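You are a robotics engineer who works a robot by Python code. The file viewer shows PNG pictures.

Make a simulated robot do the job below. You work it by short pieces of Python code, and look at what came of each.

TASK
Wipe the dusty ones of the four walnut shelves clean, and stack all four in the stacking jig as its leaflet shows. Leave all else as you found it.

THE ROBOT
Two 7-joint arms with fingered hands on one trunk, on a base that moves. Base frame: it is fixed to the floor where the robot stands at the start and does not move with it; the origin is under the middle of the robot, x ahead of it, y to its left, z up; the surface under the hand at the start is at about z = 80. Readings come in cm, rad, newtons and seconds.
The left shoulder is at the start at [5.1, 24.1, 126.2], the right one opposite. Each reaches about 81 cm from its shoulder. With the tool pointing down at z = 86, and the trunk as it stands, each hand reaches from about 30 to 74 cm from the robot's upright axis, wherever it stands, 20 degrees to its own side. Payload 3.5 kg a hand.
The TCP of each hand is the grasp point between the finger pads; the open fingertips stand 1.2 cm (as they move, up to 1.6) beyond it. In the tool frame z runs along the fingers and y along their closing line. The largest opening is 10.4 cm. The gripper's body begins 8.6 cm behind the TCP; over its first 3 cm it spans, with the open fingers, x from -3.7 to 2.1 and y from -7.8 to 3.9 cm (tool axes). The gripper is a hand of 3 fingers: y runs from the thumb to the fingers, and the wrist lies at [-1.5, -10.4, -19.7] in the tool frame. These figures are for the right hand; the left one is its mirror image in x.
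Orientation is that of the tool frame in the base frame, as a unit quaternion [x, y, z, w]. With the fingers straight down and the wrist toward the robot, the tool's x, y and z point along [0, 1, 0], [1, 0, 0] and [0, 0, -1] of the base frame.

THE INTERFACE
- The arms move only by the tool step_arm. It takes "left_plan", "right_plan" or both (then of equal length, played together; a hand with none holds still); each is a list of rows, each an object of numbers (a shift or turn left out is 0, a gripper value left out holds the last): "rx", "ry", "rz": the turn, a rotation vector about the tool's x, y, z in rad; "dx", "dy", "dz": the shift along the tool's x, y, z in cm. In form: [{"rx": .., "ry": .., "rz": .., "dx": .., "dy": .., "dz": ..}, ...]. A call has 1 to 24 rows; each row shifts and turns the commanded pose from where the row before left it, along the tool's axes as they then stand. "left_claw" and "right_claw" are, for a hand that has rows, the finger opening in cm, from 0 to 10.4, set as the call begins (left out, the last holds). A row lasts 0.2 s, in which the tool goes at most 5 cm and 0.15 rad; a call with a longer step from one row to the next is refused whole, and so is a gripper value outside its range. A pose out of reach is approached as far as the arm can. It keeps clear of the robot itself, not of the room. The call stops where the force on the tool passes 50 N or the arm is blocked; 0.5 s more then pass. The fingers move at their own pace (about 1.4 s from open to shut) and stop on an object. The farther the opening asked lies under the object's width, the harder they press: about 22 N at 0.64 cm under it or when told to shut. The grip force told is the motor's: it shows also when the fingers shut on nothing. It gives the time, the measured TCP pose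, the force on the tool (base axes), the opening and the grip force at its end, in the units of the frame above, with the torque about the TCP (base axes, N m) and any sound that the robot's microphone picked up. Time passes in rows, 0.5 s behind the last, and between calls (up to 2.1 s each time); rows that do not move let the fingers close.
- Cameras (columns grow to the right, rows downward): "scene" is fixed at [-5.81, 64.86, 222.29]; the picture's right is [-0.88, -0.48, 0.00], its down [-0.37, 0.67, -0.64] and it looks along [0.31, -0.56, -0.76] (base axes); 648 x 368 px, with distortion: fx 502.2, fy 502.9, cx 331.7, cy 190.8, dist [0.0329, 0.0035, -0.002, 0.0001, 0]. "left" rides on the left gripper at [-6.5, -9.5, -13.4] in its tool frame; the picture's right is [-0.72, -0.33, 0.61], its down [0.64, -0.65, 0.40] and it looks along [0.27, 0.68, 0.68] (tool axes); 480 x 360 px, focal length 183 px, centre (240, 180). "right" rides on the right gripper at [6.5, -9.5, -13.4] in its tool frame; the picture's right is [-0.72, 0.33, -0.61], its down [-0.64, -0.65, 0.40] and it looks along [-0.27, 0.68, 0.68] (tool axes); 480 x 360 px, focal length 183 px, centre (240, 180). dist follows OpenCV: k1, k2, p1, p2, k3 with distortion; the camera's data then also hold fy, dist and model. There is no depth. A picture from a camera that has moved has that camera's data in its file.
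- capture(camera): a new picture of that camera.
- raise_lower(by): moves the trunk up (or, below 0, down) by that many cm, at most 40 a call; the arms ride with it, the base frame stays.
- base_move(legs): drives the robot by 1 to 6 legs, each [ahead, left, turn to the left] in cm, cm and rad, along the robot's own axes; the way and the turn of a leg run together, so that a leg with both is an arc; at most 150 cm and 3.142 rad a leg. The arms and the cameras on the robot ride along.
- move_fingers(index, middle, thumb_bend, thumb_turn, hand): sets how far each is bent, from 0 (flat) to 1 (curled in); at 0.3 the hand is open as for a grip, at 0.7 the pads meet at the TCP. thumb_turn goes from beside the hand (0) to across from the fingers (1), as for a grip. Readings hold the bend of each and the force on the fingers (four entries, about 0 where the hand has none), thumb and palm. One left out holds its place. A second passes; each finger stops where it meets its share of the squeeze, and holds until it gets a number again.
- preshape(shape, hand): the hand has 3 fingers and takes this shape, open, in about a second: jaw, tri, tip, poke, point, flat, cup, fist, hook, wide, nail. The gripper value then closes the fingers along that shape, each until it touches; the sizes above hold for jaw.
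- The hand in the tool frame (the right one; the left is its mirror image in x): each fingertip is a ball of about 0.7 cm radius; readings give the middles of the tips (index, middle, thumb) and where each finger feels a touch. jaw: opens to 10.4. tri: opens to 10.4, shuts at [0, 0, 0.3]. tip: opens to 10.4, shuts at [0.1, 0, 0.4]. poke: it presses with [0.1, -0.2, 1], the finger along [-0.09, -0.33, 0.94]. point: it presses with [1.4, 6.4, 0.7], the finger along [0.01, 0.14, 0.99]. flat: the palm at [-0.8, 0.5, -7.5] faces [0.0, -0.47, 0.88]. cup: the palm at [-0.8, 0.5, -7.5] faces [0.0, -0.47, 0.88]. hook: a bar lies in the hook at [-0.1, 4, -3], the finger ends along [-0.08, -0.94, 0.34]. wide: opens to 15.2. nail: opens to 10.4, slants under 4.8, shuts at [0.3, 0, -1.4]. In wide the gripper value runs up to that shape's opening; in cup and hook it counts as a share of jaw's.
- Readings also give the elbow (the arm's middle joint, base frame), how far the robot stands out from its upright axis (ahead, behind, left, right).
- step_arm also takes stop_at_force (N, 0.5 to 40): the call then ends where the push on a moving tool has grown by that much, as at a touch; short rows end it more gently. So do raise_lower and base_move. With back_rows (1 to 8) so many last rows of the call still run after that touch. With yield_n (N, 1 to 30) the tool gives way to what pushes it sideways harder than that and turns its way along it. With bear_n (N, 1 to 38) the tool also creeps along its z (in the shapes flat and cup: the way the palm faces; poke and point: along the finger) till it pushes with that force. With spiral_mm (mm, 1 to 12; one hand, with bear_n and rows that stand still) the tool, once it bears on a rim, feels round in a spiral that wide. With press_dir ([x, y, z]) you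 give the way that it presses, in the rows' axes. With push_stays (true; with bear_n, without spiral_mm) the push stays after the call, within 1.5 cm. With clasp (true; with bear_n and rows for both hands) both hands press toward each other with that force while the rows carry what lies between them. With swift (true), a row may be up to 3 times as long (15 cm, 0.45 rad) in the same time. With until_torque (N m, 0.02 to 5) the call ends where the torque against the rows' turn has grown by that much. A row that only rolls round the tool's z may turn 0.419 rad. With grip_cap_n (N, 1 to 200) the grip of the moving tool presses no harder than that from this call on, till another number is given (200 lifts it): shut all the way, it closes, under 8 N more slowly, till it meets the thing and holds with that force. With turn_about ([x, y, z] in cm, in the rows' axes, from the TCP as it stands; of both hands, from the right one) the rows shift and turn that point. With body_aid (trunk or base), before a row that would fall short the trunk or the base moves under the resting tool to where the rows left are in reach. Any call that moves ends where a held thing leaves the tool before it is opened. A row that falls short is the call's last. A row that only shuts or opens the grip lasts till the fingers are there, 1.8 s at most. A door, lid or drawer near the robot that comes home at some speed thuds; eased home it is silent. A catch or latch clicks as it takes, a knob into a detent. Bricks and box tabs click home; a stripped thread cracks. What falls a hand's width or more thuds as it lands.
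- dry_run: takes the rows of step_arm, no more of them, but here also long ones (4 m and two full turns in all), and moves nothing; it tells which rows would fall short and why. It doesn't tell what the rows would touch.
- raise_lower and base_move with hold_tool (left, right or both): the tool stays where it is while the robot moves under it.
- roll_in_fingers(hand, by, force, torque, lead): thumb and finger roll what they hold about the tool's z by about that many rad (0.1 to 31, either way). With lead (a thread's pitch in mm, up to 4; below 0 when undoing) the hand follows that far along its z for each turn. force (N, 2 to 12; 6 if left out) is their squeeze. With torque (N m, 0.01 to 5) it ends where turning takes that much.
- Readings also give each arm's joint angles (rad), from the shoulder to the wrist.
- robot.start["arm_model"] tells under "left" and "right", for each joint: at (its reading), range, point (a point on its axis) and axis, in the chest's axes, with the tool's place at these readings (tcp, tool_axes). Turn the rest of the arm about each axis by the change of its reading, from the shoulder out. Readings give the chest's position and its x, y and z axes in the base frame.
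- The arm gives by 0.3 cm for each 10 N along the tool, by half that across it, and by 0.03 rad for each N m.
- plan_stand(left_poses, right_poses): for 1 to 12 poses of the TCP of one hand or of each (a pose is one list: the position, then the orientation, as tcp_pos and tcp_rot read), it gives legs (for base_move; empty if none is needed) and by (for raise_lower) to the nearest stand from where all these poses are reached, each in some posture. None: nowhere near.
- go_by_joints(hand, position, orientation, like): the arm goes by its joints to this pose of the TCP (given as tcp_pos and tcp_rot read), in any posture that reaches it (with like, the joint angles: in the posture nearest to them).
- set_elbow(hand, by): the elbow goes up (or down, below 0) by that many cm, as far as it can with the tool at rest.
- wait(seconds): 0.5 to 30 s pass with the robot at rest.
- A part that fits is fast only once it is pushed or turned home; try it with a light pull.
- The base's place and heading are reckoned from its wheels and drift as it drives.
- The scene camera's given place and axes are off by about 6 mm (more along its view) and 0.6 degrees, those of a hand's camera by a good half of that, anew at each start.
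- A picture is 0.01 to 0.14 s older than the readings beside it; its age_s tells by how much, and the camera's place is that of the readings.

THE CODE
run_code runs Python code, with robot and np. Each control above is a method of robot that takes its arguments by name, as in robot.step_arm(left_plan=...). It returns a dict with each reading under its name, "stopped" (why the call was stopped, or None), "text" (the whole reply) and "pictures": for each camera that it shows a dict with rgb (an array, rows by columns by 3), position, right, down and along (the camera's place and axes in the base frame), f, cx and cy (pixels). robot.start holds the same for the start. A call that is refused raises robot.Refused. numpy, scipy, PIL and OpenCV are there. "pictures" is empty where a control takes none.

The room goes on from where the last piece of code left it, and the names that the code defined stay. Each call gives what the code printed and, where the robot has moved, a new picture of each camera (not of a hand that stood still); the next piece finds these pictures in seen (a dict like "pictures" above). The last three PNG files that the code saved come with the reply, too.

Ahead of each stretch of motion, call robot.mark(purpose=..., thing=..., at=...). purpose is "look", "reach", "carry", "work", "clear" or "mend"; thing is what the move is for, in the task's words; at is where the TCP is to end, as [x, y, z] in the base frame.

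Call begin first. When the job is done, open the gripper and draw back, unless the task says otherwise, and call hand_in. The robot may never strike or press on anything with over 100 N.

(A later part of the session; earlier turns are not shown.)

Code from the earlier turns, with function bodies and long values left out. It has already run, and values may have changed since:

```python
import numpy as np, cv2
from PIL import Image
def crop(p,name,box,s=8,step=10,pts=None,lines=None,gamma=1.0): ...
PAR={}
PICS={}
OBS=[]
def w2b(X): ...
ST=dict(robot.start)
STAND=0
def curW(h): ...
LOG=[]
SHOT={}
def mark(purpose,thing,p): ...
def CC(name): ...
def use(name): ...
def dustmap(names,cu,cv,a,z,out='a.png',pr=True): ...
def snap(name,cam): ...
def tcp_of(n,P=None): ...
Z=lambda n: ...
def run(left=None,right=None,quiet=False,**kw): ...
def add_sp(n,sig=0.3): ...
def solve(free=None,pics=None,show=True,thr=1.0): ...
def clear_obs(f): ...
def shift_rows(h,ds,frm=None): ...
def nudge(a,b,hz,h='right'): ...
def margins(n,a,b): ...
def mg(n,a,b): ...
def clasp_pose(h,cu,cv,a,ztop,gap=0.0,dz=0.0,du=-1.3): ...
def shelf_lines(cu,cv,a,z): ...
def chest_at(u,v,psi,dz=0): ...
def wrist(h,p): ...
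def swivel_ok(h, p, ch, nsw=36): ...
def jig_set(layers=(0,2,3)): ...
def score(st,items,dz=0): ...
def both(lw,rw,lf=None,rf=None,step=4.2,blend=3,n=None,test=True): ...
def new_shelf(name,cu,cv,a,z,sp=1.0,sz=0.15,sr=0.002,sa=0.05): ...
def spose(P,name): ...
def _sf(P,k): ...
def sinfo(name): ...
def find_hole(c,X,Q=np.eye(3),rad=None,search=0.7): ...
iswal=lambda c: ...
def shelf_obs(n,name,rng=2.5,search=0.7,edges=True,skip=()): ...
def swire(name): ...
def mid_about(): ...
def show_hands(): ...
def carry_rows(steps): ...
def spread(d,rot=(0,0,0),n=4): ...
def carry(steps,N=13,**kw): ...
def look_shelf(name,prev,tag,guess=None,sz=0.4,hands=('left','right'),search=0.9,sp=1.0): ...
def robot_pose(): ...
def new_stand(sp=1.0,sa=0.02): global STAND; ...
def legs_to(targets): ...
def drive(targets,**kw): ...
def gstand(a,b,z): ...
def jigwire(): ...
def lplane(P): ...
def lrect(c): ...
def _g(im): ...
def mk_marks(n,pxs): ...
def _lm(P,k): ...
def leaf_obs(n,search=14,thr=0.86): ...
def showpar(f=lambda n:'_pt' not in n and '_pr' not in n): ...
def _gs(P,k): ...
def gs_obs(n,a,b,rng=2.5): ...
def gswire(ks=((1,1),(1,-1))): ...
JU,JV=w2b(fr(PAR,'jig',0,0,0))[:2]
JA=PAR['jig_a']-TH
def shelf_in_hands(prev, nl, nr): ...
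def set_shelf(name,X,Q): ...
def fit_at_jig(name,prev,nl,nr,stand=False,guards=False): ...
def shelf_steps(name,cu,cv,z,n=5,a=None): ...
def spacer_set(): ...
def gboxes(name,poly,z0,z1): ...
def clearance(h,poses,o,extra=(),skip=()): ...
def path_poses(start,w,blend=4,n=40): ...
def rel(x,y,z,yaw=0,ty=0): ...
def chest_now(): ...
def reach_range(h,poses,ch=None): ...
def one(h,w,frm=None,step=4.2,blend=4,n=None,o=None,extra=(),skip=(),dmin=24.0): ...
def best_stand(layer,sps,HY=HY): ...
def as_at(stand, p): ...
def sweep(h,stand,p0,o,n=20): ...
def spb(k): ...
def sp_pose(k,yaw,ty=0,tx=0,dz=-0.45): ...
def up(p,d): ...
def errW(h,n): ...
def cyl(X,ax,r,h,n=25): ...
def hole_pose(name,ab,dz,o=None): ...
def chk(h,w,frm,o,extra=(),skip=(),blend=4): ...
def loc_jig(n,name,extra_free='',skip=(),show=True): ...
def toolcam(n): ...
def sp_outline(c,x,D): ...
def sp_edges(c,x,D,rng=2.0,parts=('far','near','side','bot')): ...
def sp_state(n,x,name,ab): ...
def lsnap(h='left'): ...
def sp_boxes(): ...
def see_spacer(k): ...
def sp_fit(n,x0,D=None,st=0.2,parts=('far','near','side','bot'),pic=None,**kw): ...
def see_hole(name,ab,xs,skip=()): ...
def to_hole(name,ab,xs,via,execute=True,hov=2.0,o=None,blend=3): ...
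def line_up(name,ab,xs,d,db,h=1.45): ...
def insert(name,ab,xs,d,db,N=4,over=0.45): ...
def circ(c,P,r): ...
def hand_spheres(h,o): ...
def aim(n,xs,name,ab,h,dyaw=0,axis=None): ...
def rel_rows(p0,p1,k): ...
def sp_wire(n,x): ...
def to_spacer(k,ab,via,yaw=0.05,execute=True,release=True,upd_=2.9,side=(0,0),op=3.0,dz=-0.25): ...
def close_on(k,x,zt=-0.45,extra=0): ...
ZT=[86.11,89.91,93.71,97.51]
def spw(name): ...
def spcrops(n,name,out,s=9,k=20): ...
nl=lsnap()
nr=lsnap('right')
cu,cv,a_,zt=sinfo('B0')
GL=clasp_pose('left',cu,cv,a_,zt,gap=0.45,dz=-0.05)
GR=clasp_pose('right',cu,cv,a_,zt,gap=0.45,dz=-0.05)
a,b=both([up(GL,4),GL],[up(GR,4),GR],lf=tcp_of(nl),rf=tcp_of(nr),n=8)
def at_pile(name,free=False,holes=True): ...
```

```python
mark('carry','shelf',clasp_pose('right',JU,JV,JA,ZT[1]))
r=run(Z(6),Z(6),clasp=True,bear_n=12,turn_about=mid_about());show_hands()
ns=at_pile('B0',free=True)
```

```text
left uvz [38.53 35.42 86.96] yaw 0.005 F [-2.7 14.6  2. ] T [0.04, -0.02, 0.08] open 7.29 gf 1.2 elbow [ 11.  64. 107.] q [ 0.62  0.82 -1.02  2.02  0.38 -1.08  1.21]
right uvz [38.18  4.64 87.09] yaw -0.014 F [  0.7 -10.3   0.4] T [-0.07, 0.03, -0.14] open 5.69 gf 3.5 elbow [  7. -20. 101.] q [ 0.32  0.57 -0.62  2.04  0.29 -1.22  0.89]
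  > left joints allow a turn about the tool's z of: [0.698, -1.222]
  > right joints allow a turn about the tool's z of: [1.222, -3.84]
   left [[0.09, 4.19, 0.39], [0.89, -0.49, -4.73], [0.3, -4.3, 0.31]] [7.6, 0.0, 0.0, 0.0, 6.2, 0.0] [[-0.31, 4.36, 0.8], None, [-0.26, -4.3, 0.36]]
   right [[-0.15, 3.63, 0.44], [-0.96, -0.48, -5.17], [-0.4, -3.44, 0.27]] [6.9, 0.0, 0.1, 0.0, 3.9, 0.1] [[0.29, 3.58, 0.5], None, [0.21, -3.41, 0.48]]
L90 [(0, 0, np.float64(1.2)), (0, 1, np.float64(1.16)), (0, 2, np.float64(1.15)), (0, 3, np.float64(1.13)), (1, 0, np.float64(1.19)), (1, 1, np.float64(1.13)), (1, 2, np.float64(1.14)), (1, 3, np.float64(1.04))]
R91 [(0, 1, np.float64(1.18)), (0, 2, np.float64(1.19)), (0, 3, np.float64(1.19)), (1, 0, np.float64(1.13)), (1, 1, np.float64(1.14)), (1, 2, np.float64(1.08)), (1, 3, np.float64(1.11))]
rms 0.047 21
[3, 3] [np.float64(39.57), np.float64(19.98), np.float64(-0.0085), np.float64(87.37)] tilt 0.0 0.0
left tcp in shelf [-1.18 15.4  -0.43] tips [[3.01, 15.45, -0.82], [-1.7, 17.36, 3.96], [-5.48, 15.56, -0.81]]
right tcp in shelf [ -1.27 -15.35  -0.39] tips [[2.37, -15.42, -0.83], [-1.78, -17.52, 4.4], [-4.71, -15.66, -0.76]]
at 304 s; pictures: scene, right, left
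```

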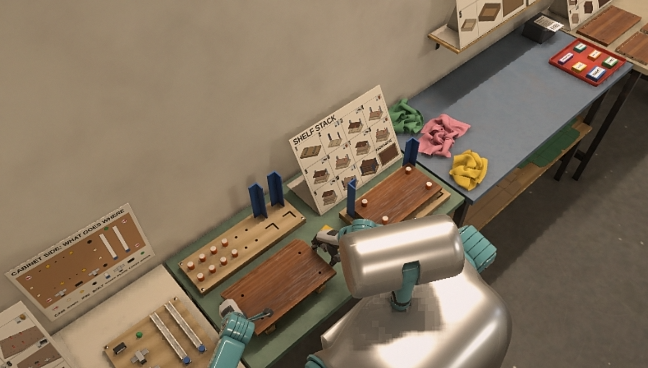

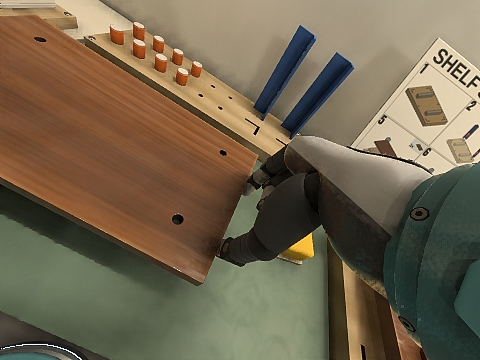

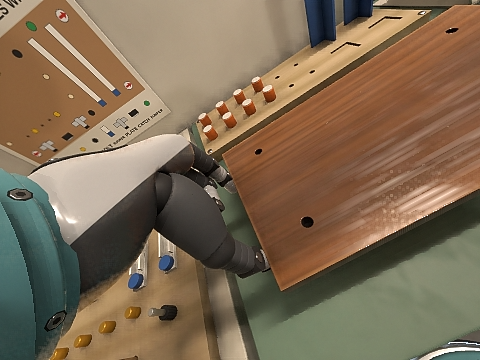

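```python
for r_ in LOG:
    if 'clock' in r_ and r_.get('left_shape')=='tip' and r_.get('right_shape')=='tip' and (abs(r_['left_ft_force'][1])>5 or r_['clock']>296):
        print(r_['clock'],r_['left_opening'],r_['right_opening'],r_['left_finger_force'],r_['right_finger_force'],r_['left_ft_force'],r_['right_ft_force'],r_['left_finger forces'],r_['right_finger forces'],r_['right_bend'],r_['left_bend'])
print(LOG[-1]['text'][-1200:])
print(ST['right_opening'],ST['right_fingertips'])
```

```text
202.5 7.23 6.99 6.4 6.4 [3.3, 9.1, 2.8] [-4.7, -9.9, 0.6] [6.3, 0.0, 0.0, 0.1, 6.5, 0.0] [7.2, 0.0, 0.0, 0.1, 4.9, 0.1] [0.43, 0.93, 0.42, 1.0] [0.43, 0.93, 0.41, 1.0]
204.4 6.61 6.9 0.8 1.0 [4.0, 12.2, -2.1] [-4.2, -11.6, -2.6] [8.5, 0.0, 0.0, 0.1, 4.2, 0.0] [8.4, 0.0, 0.0, 0.1, 4.3, 0.0] [0.43, 0.94, 0.44, 1.0] [0.43, 0.94, 0.44, 1.0]
214.6 6.57 6.96 0.5 0.5 [3.5, 11.5, -2.2] [-4.0, -11.3, -2.6] [8.2, 0.1, 0.0, 0.1, 4.4, 0.0] [7.9, 0.0, 0.0, 0.1, 4.2, 0.0] [0.43, 0.93, 0.44, 1.0] [0.43, 0.94, 0.44, 1.0]
216.3 6.58 6.97 0.3 0.4 [3.8, 11.7, -3.0] [-3.5, -12.1, -2.4] [8.1, 0.2, 0.1, 0.0, 4.7, 0.1] [7.9, 0.0, 0.1, 0.1, 4.7, 0.0] [0.43, 0.93, 0.44, 1.0] [0.43, 0.94, 0.44, 1.0]
217.7 6.6 6.97 0.3 0.4 [3.9, 12.0, -2.4] [-4.3, -12.5, -2.9] [8.3, 0.0, 0.0, 0.0, 4.6, 0.0] [8.2, 0.0, 0.0, 0.0, 4.7, 0.1] [0.43, 0.93, 0.44, 1.0] [0.43, 0.94, 0.44, 1.0]
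219.0 6.55 6.96 0.9 0.4 [2.9, 12.5, 0.8] [-4.3, -13.6, 2.4] [9.0, 0.0, 0.1, 0.1, 4.0, 0.0] [8.9, 0.0, 0.0, 0.0, 5.4, 0.0] [0.43, 0.93, 0.44, 1.0] [0.44, 0.94, 0.44, 1.0]
302.2 7.07 7.07 0.1 0.1 [-0.5, -0.2, 0.4] [0.4, 0.1, 0.3] [0.0, 0.1, 0.0, 0.1, 0.0, 0.0] [0.0, 0.1, 0.1, 0.0, 0.0, 0.0] [0.43, 0.93, 0.43, 1.0] [0.43, 0.93, 0.43, 1.0]
303.9 7.29 5.69 1.2 3.5 [2.2, 14.7, 2.0] [-2.7, -10.0, 0.4] [7.6, 0.0, 0.0, 0.0, 6.2, 0.0] [6.9, 0.0, 0.1, 0.0, 3.9, 0.1] [0.47, 0.95, 0.47, 1.0] [0.43, 0.93, 0.42, 1.0]
.09, 4.19, 0.39], [0.89, -0.49, -4.73], [0.3, -4.3, 0.31]]
left_touch: [[-0.31, 4.36, 0.8], -, [-0.26, -4.3, 0.36]]
left_joint angles: [0.616, 0.82, -1.025, 2.021, 0.379, -1.079, 1.208]
left_elbow: [31.49, 57.13, 107.46]
right_tcp_pos: [38.06, -7.43, 87.09]
right_tcp_rot: [0.811, 0.572, 0.099, -0.067]
right_ft_force: [-2.7, -10.0, 0.4]
right_mean force: [-2.61, -6.86, 0.48]
right_wrist_torque: [-0.07, 0.03, -0.14]
right_opening: 5.69
right_finger_force: 3.5
right_shape: tip
right_bend: [0.47, 0.95, 0.47, 1.0]
right_finger forces: [6.9, 0.0, 0.1, 0.0, 3.9, 0.1]
right_fingertips: [[-0.15, 3.63, 0.44], [-0.96, -0.48, -5.17], [-0.4, -3.44, 0.27]]
right_touch: [[0.29, 3.58, 0.5], -, [0.21, -3.41, 0.48]]
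right_joint angles: [0.316, 0.571, -0.625, 2.037, 0.293, -1.223, 0.894]
right_elbow: [0.69, -20.41, 101.22]
left joints allow a turn about the tool's z of: [0.698, -1.222]
right joints allow a turn about the tool's z of: [1.222, -3.84]
trunk travel left (down, up): [-35.6, 39.8]
robot x, y, heading: [0.59, 20.63, -0.325]
stands out: [50.6, 24.0, 51.7, 46.3]
chest position: [3.45, 19.88, 126.24]
chest axes: [[0.9432, -0.3206, -0.0867], [0.3218, 0.9468, -0.0002], [0.0821, -0.0277, 0.9962]]
5.69 [[-0.15, 3.63, 0.44], [-0.96, -0.48, -5.17], [-0.4, -3.44, 0.27]]
at 304 s; pictures: none, as the robot has not moved
```

```python
prev=('B0',ns[0],ns[1])
carry([(0,0,z) for z in(0.3,0.6,0.9,1.0,0.8,0.4)])
def in_hands(name,prev):
    ns=[lsnap('left'),lsnap('right')]
    for n_ in ns: add_sp(n_)
    solve('|'.join(n_+'_' for n_ in ns),ns,show=False)
    set_shelf(name,*shelf_in_hands(prev,*ns))
    for s_ in(0.9,0.3):
        k=[len(shelf_obs(n_,name,2.5,s_,edges=False)) for n_ in ns];solve('|'.join(n_+'_' for n_ in ns)+f'|{name}_',ns,show=s_<0.5)
    print(k,sinfo(name),'tilt',round(PAR[name+'_rx'],3),round(PAR[name+'_ry'],3));X,Q=spose(PAR,name)
    for n_,h in zip(ns,('left','right')):
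        Xt,Qt=tcp_of(n_);print(h,'tcp in shelf',(Q.T@(Xt-X)).round(2),'tips',[(Q.T@(Xt+Qt@np.array(t)-X)).round(2).tolist() for t in ST[h+'_fingertips'][::2]])
    return ns
ns=in_hands('B1',prev);prev=('B1',*ns)
a=crop(CC(ns[0]),None,(200,0,480,320),s=2.5,step=0,lines=swire('B1'));b=crop(CC(ns[1]),None,(0,0,280,320),s=2.5,step=0,lines=swire('B1'))
Image.fromarray(np.hstack([a,b])).save('b.png')
```

```text
STOPPED: stopped in row 6 (right hand): the held thing left the tool; the commanded pose is now the measured one
left uvz [38.6  35.14 90.69] yaw 0.015 F [-0.3 -0.7 -0.4] T [-0.02, -0.04, -0.01] open 7.05 gf 0.1 elbow [ 12.  64. 108.] q [ 0.67  0.83 -0.99  2.11  0.45 -1.18  1.21]
right uvz [38.18  4.86 90.86] yaw -0.027 F [-0.2  0.2  0. ] T [0.01, -0.03, 0.01] open 6.98 gf 0.0 elbow [  8. -20. 101.] q [ 0.37  0.57 -0.6   2.12  0.33 -1.36  0.91]
  > left joints allow a turn about the tool's z of: [3.84, -1.92]
  > right joints allow a turn about the tool's z of: [0.873, -3.84]
  > stopped in row 6 (right hand): the held thing left the tool; the commanded pose is now the measured one
   left [[-0.2, 4.15, 0.38], [0.89, -0.49, -4.73], [0.02, -4.32, 0.3]] [0.0, 0.1, 0.1, 0.0, 0.0, 0.0] [[-0.31, 4.36, 0.8], None, [-0.26, -4.3, 0.36]]
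   right [[0.14, 4.21, 0.41], [-0.92, -0.36, -4.69], [0.03, -4.17, 0.34]] [0.0, 0.0, 0.1, 0.1, 0.1, 0.1] [[0.29, 3.58, 0.5], None, [0.21, -3.41, 0.48]]
L92 [(0, 0, np.float64(1.15)), (0, 1, np.float64(1.19)), (0, 2, np.float64(1.17)), (0, 3, np.float64(1.08)), (1, 0, np.float64(1.21)), (1, 1, np.float64(1.13)), (1, 2, np.float64(1.13)), (1, 3, np.float64(1.12))]
R93 [(0, 1, np.float64(1.16)), (0, 2, np.float64(1.14)), (0, 3, np.float64(1.13)), (1, 1, np.float64(1.11)), (1, 2, np.float64(1.13)), (1, 3, np.float64(1.17))]
rms 0.105 16
[1, 1] [np.float64(39.47), np.float64(20.04), np.float64(-0.0105), np.float64(89.92)] tilt -0.001 -0.023
left tcp in shelf [-1.05 15.01  0.81] tips [[3.1, 14.85, 0.37], [-5.37, 14.84, 0.62]]
right tcp in shelf [ -1.11 -15.15   0.76] tips [[3.1, -15.01, 0.29], [-5.28, -14.95, 0.54]]
at 306 s; pictures: scene, right, left, b.png
```

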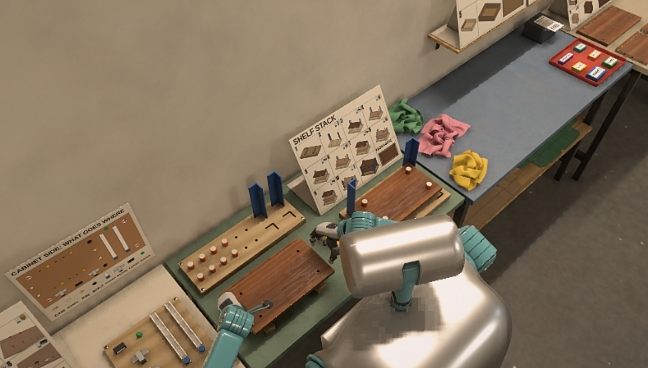

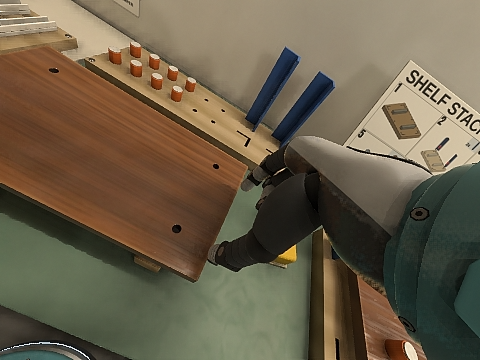

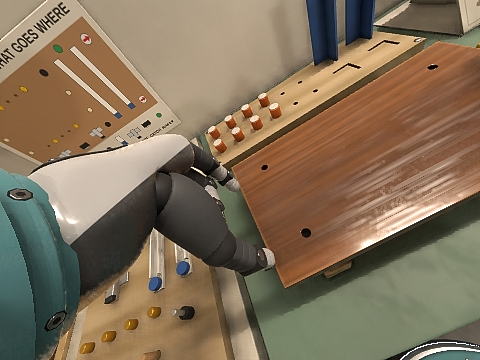

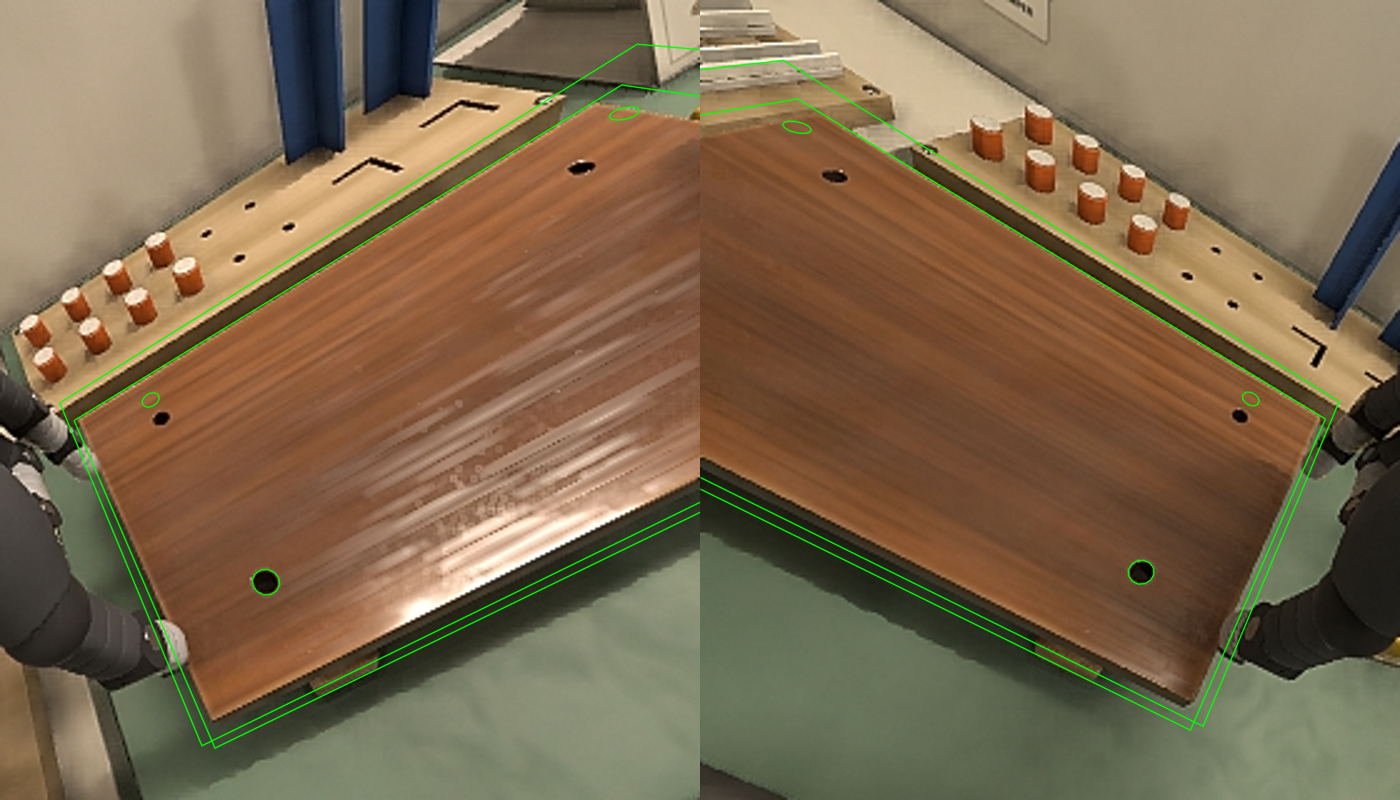

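```python
print(LOG[-1]['text'])
new_shelf('B1',39.57,19.98,-0.008,87.38,sp=0.9,sz=0.1,sr=0.003,sa=0.04)
for n_ in ns:
    clear_obs(lambda o:o[0]==n_ and o[1][0]=='sf');solve(n_+'_',[n_],show=False)
for s_ in(0.9,0.3):
    k=[shelf_obs(n_,'B1',2.5,s_,edges=False) for n_ in ns];solve('|'.join(n_+'_' for n_ in ns)+'|B1_',ns,show=s_<0.5)
print(k,sinfo('B1'),PAR['B1_rx'],PAR['B1_ry'])
snap('S93','scene')
a=crop(CC('S87'),None,(205,225,350,345),s=6,step=0);b=crop(CC('S93'),None,(205,225,350,345),s=6,step=0)
Image.fromarray(np.hstack([a,b])).save('a.png')
```

```text
clock: 305.8
left_tcp_pos: [48.29, 21.3, 90.69]
left_tcp_rot: [0.803, 0.584, -0.097, 0.068]
left_ft_force: [-0.5, -0.6, -0.4]
left_wrist_torque: [-0.02, -0.04, -0.01]
left_opening: 7.05
left_finger_force: 0.1
left_shape: tip
left_bend: [0.43, 0.93, 0.41, 1.0]
left_finger forces: [0.0, 0.1, 0.1, 0.0, 0.0, 0.0]
left_fingertips: [[-0.2, 4.15, 0.38], [0.89, -0.49, -4.73], [0.02, -4.32, 0.3]]
left_joint angles: [0.667, 0.833, -0.988, 2.107, 0.449, -1.185, 1.21]
left_elbow: [32.55, 57.14, 108.27]
right_tcp_pos: [38.13, -7.22, 90.86]
right_tcp_rot: [0.815, 0.567, 0.099, -0.069]
right_ft_force: [-0.1, 0.2, 0.0]
right_wrist_torque: [0.01, -0.03, 0.01]
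right_opening: 6.98
right_finger_force: 0.0
right_shape: tip
right_bend: [0.43, 0.93, 0.43, 1.0]
right_finger forces: [0.0, 0.0, 0.1, 0.1, 0.1, 0.1]
right_fingertips: [[0.14, 4.21, 0.41], [-0.92, -0.36, -4.69], [0.03, -4.17, 0.34]]
right_joint angles: [0.368, 0.567, -0.602, 2.121, 0.333, -1.36, 0.911]
right_elbow: [1.95, -20.84, 101.45]
left joints allow a turn about the tool's z of: [3.84, -1.92]
right joints allow a turn about the tool's z of: [0.873, -3.84]
trunk travel left (down, up): [-35.6, 39.8]
robot x, y, heading: [0.59, 20.63, -0.325]
stands out: [50.7, 24.0, 52.0, 46.3]
chest position: [3.45, 19.84, 126.25]
chest axes: [[0.9432, -0.3208, -0.0868], [0.3221, 0.9467, 0.0], [0.0822, -0.028, 0.9962]]
stopped in row 6 (right hand): the held thing left the tool; the commanded pose is now the measured one
rms 0.105 20
[[(-1, 1, np.float64(0.43), np.float64(0.01)), (1, -1, np.float64(0.4), np.float64(0.03)), (1, 1, np.float64(0.41), np.float64(0.01))], [(-1, -1, np.float64(0.43), np.float64(0.01)), (1, -1, np.float64(0.41), np.float64(0.01)), (1, 1, np.float64(0.43), np.float64(0.02))]] [np.float64(40.34), np.float64(20.03), np.float64(-0.0087), np.float64(87.58)] 0.0007236795870774275 -0.0026519573773590753
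at 306 s; pictures: a.png
```

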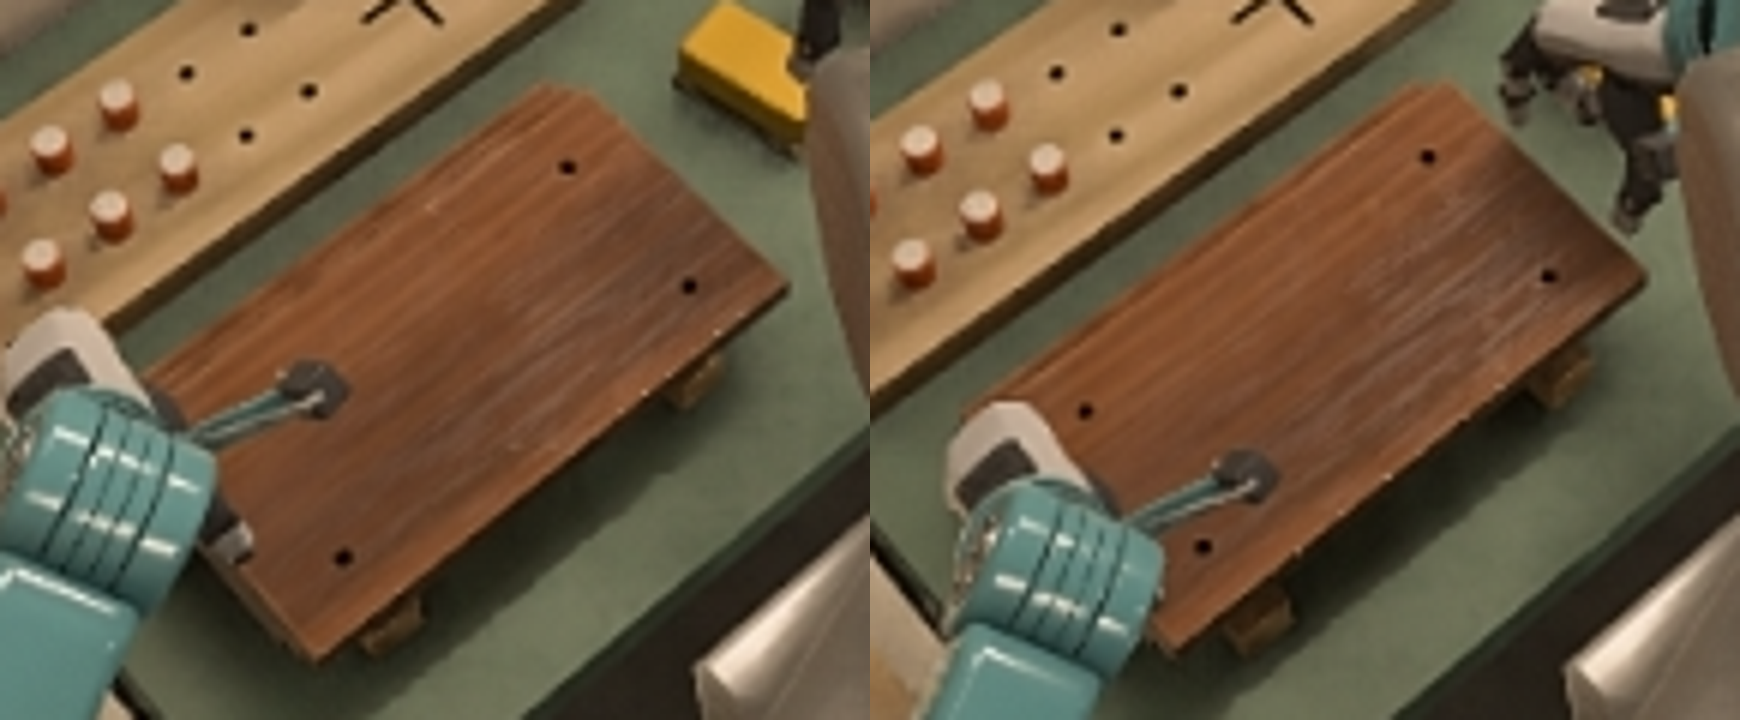

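```python
new_shelf('B1',40.3,20.0,-0.008,87.4,sp=0.9,sz=0.5,sr=0.04,sa=0.04)
use('S93');print([ (o[0],o[1]) for o in OBS if o[0] in ns and o[1][0]!='sp'])
for s_ in(0.5,0.3):
    k=[shelf_obs(n_,'B1',2.5,s_,edges=False) for n_ in ns+['S93']];solve('|'.join(n_+'_' for n_ in ns)+'|B1_',ns+['S93'],show=s_<0.5)
print(k,sinfo('B1'));showpar(lambda n:n.startswith('B1') or n[:3] in ns)
print([w2b(tcp_of(n_)[0]).round(2) for n_ in ns])
a=crop(CC(ns[0]),None,(200,0,480,320),s=3,step=0,lines=swire('B1'));b=crop(CC(ns[1]),None,(0,0,280,320),s=3,step=0,lines=swire('B1'))
Image.fromarray(np.hstack([a,b])).save('b.png')
crop(CC('S93'),'a.png',(205,225,350,345),s=7,step=0,lines=swire('B1'))
```

```text
[('L92', ('sf', 'B1', 'h', -1, 1)), ('L92', ('sf', 'B1', 'h', 1, -1)), ('L92', ('sf', 'B1', 'h', 1, 1)), ('R93', ('sf', 'B1', 'h', -1, -1)), ('R93', ('sf', 'B1', 'h', 1, -1)), ('R93', ('sf', 'B1', 'h', 1, 1))]
rms 0.075 24
[[(-1, 1, np.float64(0.43), np.float64(0.01)), (1, -1, np.float64(0.4), np.float64(0.03)), (1, 1, np.float64(0.41), np.float64(0.01))], [(-1, -1, np.float64(0.42), np.float64(0.01)), (1, -1, np.float64(0.41), np.float64(0.01)), (1, 1, np.float64(0.42), np.float64(0.02))], [(-1, -1, np.float64(0.38), np.float64(0.02)), (-1, 1, np.float64(0.37), np.float64(0.02)), (1, -1, np.float64(0.4), np.float64(0.02)), (1, 1, np.float64(0.36), np.float64(0.02))]] [np.float64(40.34), np.float64(20.02), np.float64(-0.0082), np.float64(87.55)]
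L92_pt0=0.017±0.049; L92_pr0=0.001±0.001; L92_pt1=-0.006±0.049; L92_pr1=-0.000±0.001; L92_pt2=0.041±0.057; L92_pr2=0.002±0.002; R93_pt0=0.017±0.050; R93_pr0=0.003±0.002; R93_pt1=0.056±0.057; R93_pr1=-0.002±0.002; R93_pt2=0.116±0.075; R93_pr2=-0.001±0.002; B1_x=44.614±0.035; B1_y=6.134±0.028; B1_z=87.549±0.048; B1_a=-0.332±0.001; B1_rx=0.001±0.003; B1_ry=-0.014±0.007
[array([38.58, 35.12, 90.68]), array([38.16,  4.79, 90.68])]
at 306 s; pictures: b.png, a.png
```

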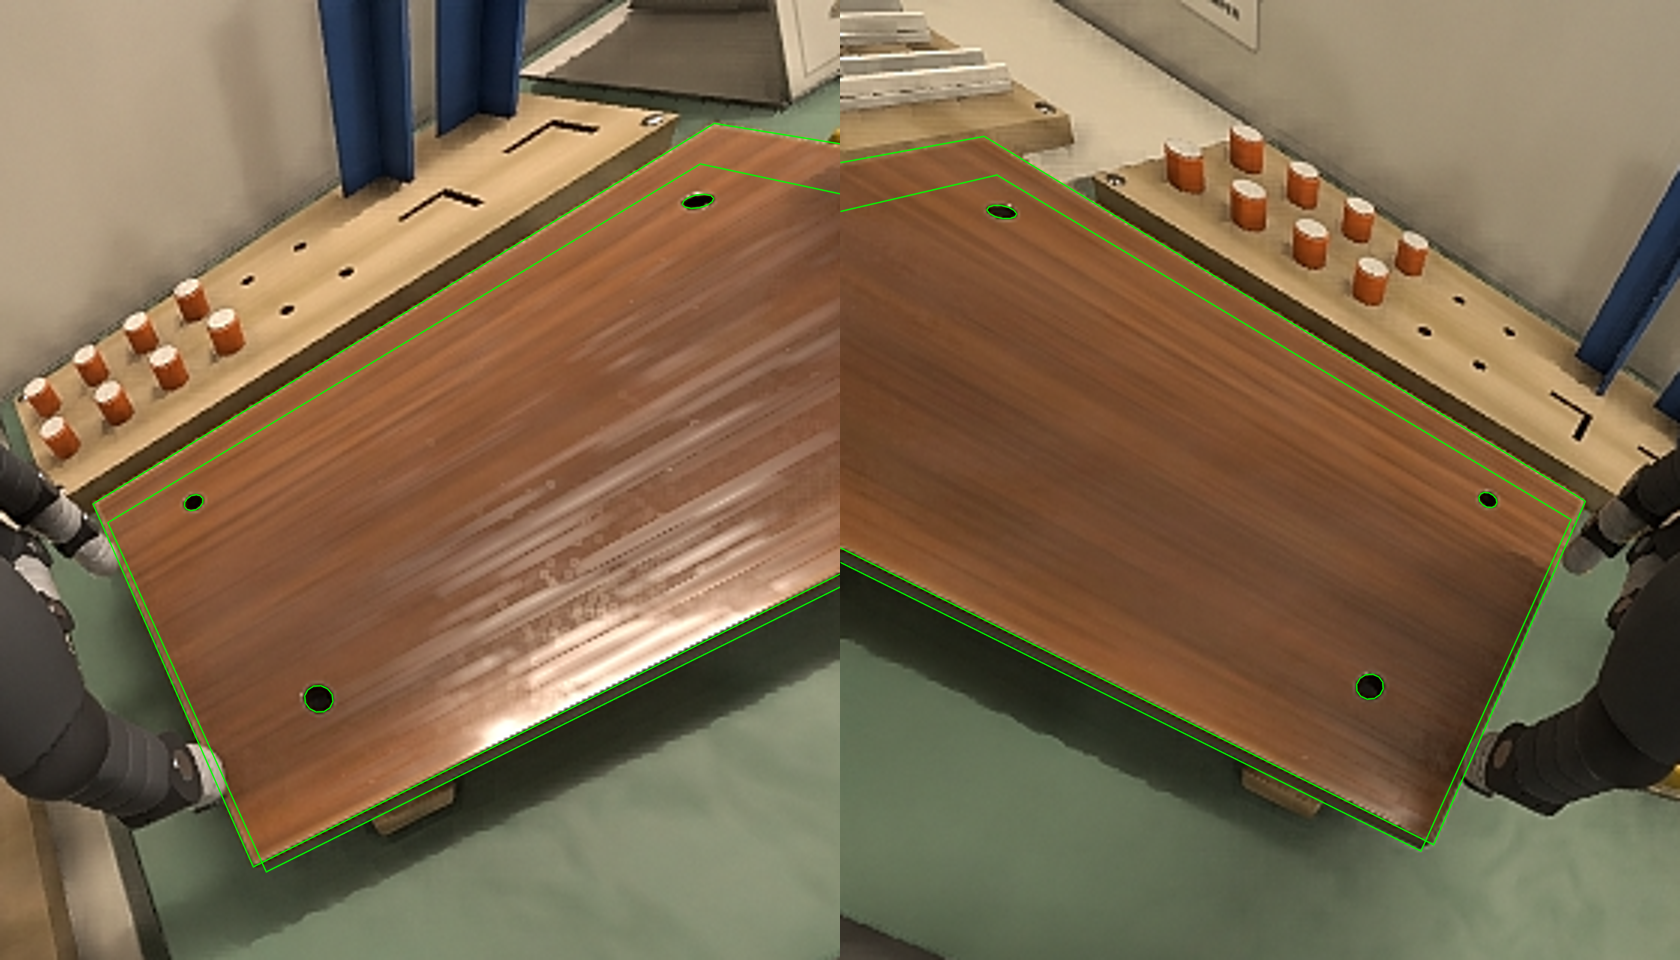

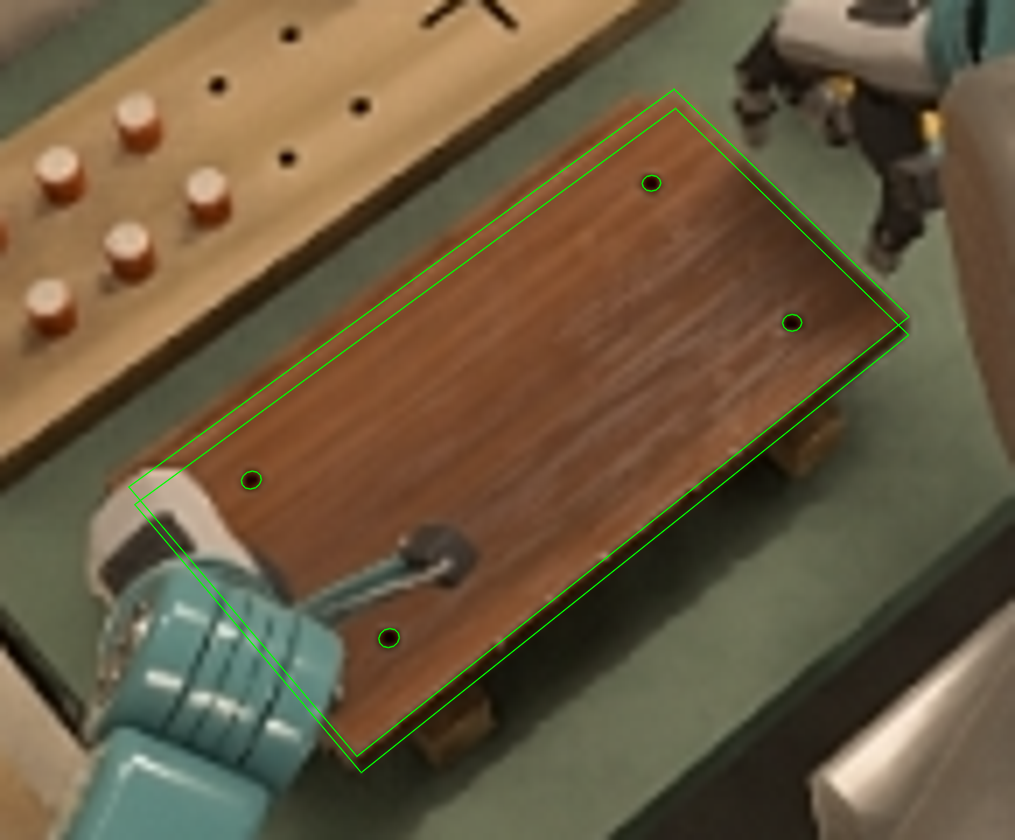

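```python
new_shelf('B1',40.34,20.02,-0.008,87.45,sp=0.9,sz=0.5,sr=0.04,sa=0.04)
ns=at_pile('B1',free=True);showpar(lambda n:n.startswith('B1'))
print(ST['clock'],ST['left_touch'] if 'left_touch' in ST else None)
# compare the pile's left end and strips before/after in the scene camera
snap('S95','scene')
a=crop(CC('S87'),None,(210,270,290,345),s=10,step=0,gamma=0.7);b=crop(CC('S95'),None,(210,270,290,345),s=10,step=0,gamma=0.7)
Image.fromarray(np.hstack([a,b])).save('a.png')
```

```text
L94 [(0, 0, np.float64(1.15)), (0, 1, np.float64(1.19)), (0, 2, np.float64(1.16)), (0, 3, np.float64(1.09)), (1, 0, np.float64(1.21)), (1, 1, np.float64(1.14)), (1, 2, np.float64(1.13)), (1, 3, np.float64(1.12))]
R95 [(0, 1, np.float64(1.16)), (0, 2, np.float64(1.14)), (0, 3, np.float64(1.13)), (1, 1, np.float64(1.11)), (1, 2, np.float64(1.12)), (1, 3, np.float64(1.16))]
rms 0.077 20
[3, 3] [np.float64(40.33), np.float64(20.02), np.float64(-0.0086), np.float64(87.55)] tilt 0.001 -0.015
left tcp in shelf [-1.84 15.09  3.15] tips [[2.31, 14.9, 2.75], [-2.3, 17.06, 7.55], [-6.16, 14.93, 2.94]]
right tcp in shelf [ -2.   -15.24   3.18] tips [[2.21, -15.1, 2.74], [-2.33, -17.24, 7.53], [-6.17, -15.04, 2.93]]
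B1_x=44.604±0.048; B1_y=6.140±0.035; B1_z=87.547±0.052; B1_a=-0.333±0.002; B1_rx=0.001±0.003; B1_ry=-0.015±0.008
305.8 [[-0.31, 4.36, 0.8], None, [-0.26, -4.3, 0.36]]
at 306 s; pictures: a.png
```

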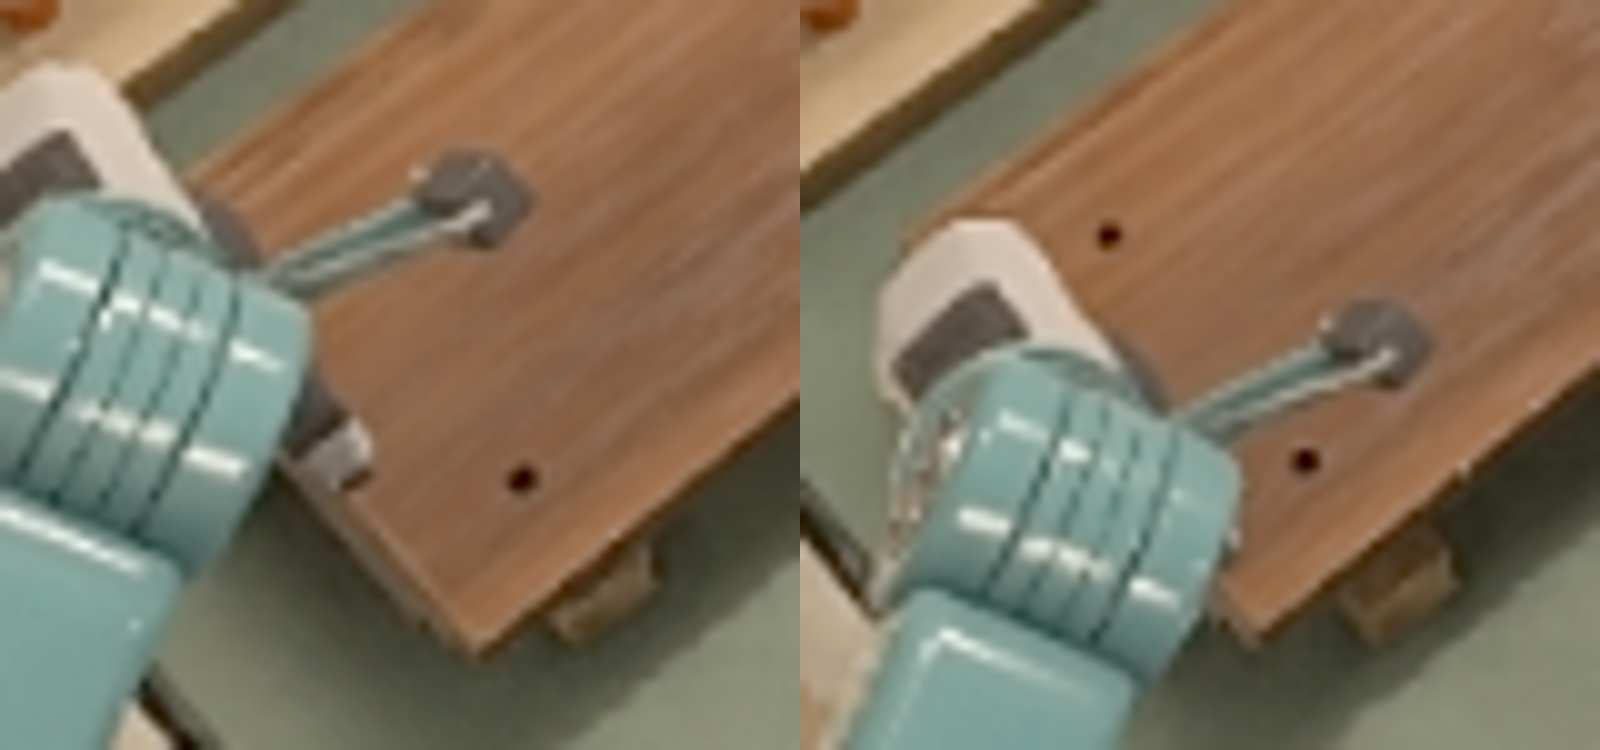

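```python
cu,cv,a_,zt=sinfo('B1')
GL=clasp_pose('left',cu,cv,a_,zt,gap=0.3,dz=0.0);GR=clasp_pose('right',cu,cv,a_,zt,gap=0.3,dz=0.0)
a,b=both([up(GL,2.3),GL],[up(GR,2.3),GR],lf=tcp_of(ns[0]),rf=tcp_of(ns[1]),n=5,blend=1.0)
mark('mend','shelf',GL)
run(a,b,grip_cap_n=2)
ns=at_pile('B1',free=True)
```

```text
left uvz [39.19 36.09 87.28] yaw -0.009 F [-0.2 -0.3 -0.6] T [-0.03, 0.0, 0.01] open 7.1 gf 0.0 elbow [ 11.  64. 108.] q [ 0.61  0.84 -1.    2.    0.42 -1.04  1.17]
right uvz [38.94  3.87 87.45] yaw 0.004 F [-0.2 -0.8 -0.1] T [-0.01, 0.02, 0.03] open 7.05 gf 0.0 elbow [  7. -20. 101.] q [ 0.33  0.58 -0.6   2.02  0.36 -1.2   0.85]
  > left joints allow a turn about the tool's z of: [0.698, -2.094]
  > right joints allow a turn about the tool's z of: [1.222, -3.665]
L96 [(0, 0, np.float64(1.16)), (0, 1, np.float64(1.12)), (0, 2, np.float64(1.15)), (0, 3, np.float64(1.09)), (1, 0, np.float64(1.14)), (1, 1, np.float64(1.09)), (1, 2, np.float64(1.09)), (1, 3, np.float64(1.11))]
R97 [(0, 1, np.float64(1.15)), (0, 2, np.float64(1.16)), (0, 3, np.float64(1.14)), (1, 0, np.float64(1.11)), (1, 1, np.float64(1.1)), (1, 2, np.float64(1.14)), (1, 3, np.float64(1.09))]
rms 0.047 21
[3, 3] [np.float64(40.36), np.float64(20.0), np.float64(-0.0076), np.float64(87.38)] tilt 0.001 0.005
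left tcp in shelf [-1.27 16.03 -0.12] tips [[2.9, 15.9, -0.47], [-1.8, 18.05, 4.25], [-5.58, 15.98, -0.45]]
right tcp in shelf [ -1.3  -16.09   0.05] tips [[2.94, -15.93, -0.3], [-1.66, -18.16, 4.36], [-5.47, -16.02, -0.29]]
at 308 s; pictures: scene, right, left
```

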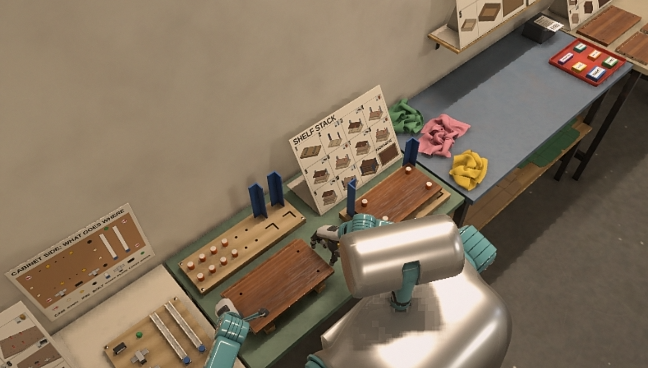

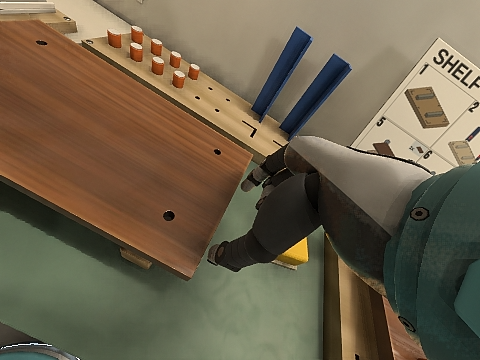

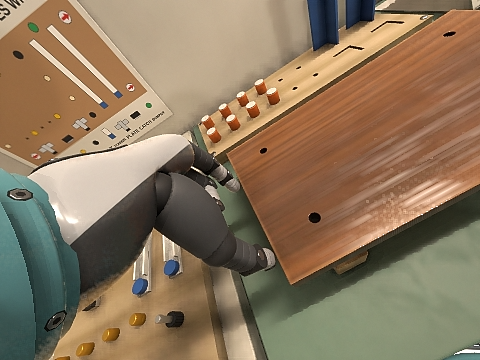

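```python
run(shift_rows('left',[(0,-0.08,-0.33)]),shift_rows('right',[(0,0.1,-0.5)]),quiet=True)
ns=at_pile('B1',free=True)
r=run(Z(5),Z(5),clasp=True,bear_n=14,turn_about=mid_about(),grip_cap_n=2);show_hands()
ns=at_pile('B1',free=True)
```

```text
L98 [(0, 0, np.float64(1.15)), (0, 1, np.float64(1.14)), (0, 2, np.float64(1.14)), (0, 3, np.float64(1.12)), (1, 0, np.float64(1.15)), (1, 1, np.float64(1.07)), (1, 2, np.float64(1.12)), (1, 3, np.float64(1.09))]
R99 [(0, 1, np.float64(1.18)), (0, 2, np.float64(1.16)), (0, 3, np.float64(1.14)), (1, 1, np.float64(1.13)), (1, 2, np.float64(1.14)), (1, 3, np.float64(1.12))]
rms 0.046 20
[3, 3] [np.float64(40.43), np.float64(20.03), np.float64(-0.0083), np.float64(87.36)] tilt 0.001 0.006
left tcp in shelf [-1.29 16.08 -0.38] tips [[2.88, 15.95, -0.72], [-1.82, 18.11, 3.99], [-5.6, 16.03, -0.72]]
right tcp in shelf [ -1.32 -16.    -0.36] tips [[2.92, -15.84, -0.7], [-1.68, -18.07, 3.95], [-5.49, -15.93, -0.71]]
left uvz [39.34 35.4  86.83] yaw -0.002 F [-2.  15.3  1.8] T [0.01, -0.06, 0.13] open 6.92 gf 0.0 elbow [ 11.  63. 108.] q [ 0.61  0.81 -1.    2.    0.39 -1.06  1.18]
right uvz [38.93  4.7  86.76] yaw -0.009 F [ -1.3 -17.    2.1] T [-0.08, 0.02, -0.21] open 7.03 gf 0.1 elbow [  7. -19. 101.] q [ 0.34  0.55 -0.62  2.    0.31 -1.22  0.86]
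  > left joints allow a turn about the tool's z of: [0.698, -1.222]
  > right joints allow a turn about the tool's z of: [1.222, -3.665]
   left [[0.07, 4.22, 0.39], [0.89, -0.49, -4.73], [0.29, -4.4, 0.09]] [8.8, 0.0, 0.1, 0.0, 6.0, 0.0] [[-0.34, 4.35, 0.58], None, [-0.28, -4.37, 0.4]]
   right [[-0.17, 4.16, 0.43], [-0.92, -0.36, -4.69], [-0.3, -4.26, 0.27]] [10.6, 0.0, 0.0, 0.0, 5.9, 0.0] [[0.21, 4.25, 0.58], None, [0.32, -4.36, 0.5]]
L100 [(0, 0, np.float64(1.2)), (0, 1, np.float64(1.14)), (0, 2, np.float64(1.17)), (0, 3, np.float64(1.14)), (1, 0, np.float64(1.14)), (1, 1, np.float64(1.12)), (1, 2, np.float64(1.13)), (1, 3, np.float64(1.02))]
R101 [(0, 1, np.float64(1.16)), (0, 2, np.float64(1.18)), (0, 3, np.float64(1.18)), (1, 0, np.float64(1.16)), (1, 1, np.float64(1.15)), (1, 2, np.float64(1.14)), (1, 3, np.float64(1.11))]
rms 0.042 21
[3, 3] [np.float64(40.39), np.float64(20.02), np.float64(-0.0103), np.float64(87.38)] tilt -0.0 0.002
left tcp in shelf [-1.35 15.34 -0.47] tips [[2.87, 15.35, -0.84], [-1.89, 17.33, 3.91], [-5.75, 15.57, -0.66]]
right tcp in shelf [ -1.29 -15.35  -0.56] tips [[2.87, -15.41, -1.01], [-1.65, -17.35, 3.78], [-5.55, -15.58, -0.89]]
at 310 s; pictures: scene, right, left
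```

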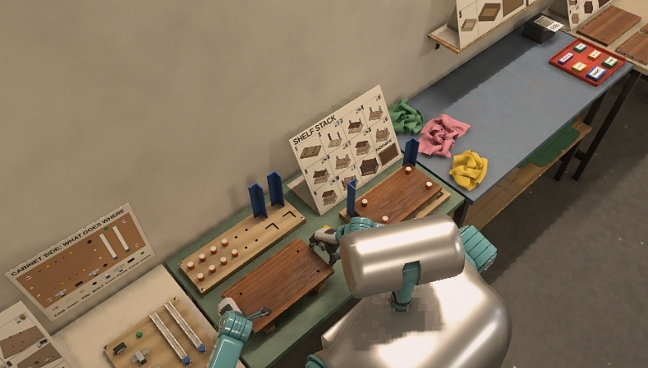

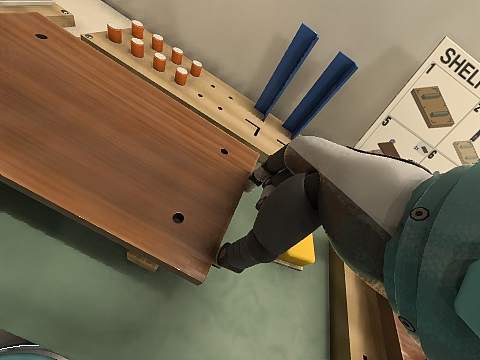

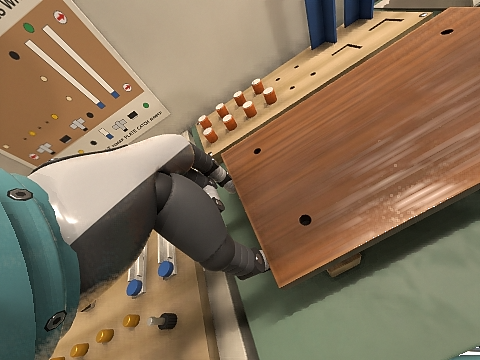

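```python
prev=('B1',*ns)
mark('carry','shelf',clasp_pose('right',JU,JV,JA,ZT[1]))
carry([(0,0,z) for z in(0.2,0.3,0.35,0.35)],N=15)
ns=in_hands('B2',prev);prev=('B2',*ns)
```

```text
left uvz [39.13 35.71 87.95] yaw -0.002 F [-0.2 16.3 -2.3] T [0.08, -0.02, 0.02] open 6.93 gf 0.0 elbow [ 11.  64. 108.] q [ 0.62  0.82 -0.99  2.02  0.41 -1.09  1.17]
right uvz [38.93  4.52 87.87] yaw -0.007 F [ -0.7 -16.7  -1.4] T [-0.05, 0.08, -0.1] open 7.24 gf 0.1 elbow [  8. -19. 101.] q [ 0.35  0.56 -0.61  2.02  0.33 -1.25  0.86]
  > left joints allow a turn about the tool's z of: [0.698, -2.094]
  > right joints allow a turn about the tool's z of: [1.222, -3.665]
   left [[-0.07, 4.22, 0.38], [0.89, -0.49, -4.73], [0.09, -4.35, 0.33]] [8.1, 0.1, 0.0, 0.0, 8.2, 0.0] [[-0.52, 4.24, 0.59], None, [-0.48, -4.24, 0.53]]
   right [[0.17, 4.21, 0.43], [-0.92, -0.36, -4.69], [0.04, -4.3, 0.36]] [9.1, 0.1, 0.0, 0.1, 7.1, 0.0] [[0.55, 4.24, 0.66], None, [0.5, -4.31, 0.45]]
L102 [(0, 0, np.float64(1.2)), (0, 1, np.float64(1.12)), (0, 2, np.float64(1.17)), (0, 3, np.float64(1.11)), (1, 0, np.float64(1.17)), (1, 1, np.float64(1.12)), (1, 2, np.float64(1.16)), (1, 3, np.float64(1.07))]
R103 [(0, 1, np.float64(1.19)), (0, 2, np.float64(1.12)), (0, 3, np.float64(1.14)), (1, 1, np.float64(1.08)), (1, 2, np.float64(1.15)), (1, 3, np.float64(1.08))]
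rms 0.067 20
[3, 3] [np.float64(40.48), np.float64(20.14), np.float64(-0.0084), np.float64(88.3)] tilt -0.003 0.007
left tcp in shelf [-1.47 15.55 -0.41] tips [[2.75, 15.42, -0.73], [-5.82, 15.53, -0.78]]
right tcp in shelf [ -1.33 -15.63  -0.52] tips [[2.88, -15.37, -0.89], [-5.63, -15.5, -0.87]]
at 311 s; pictures: scene, right, left
```

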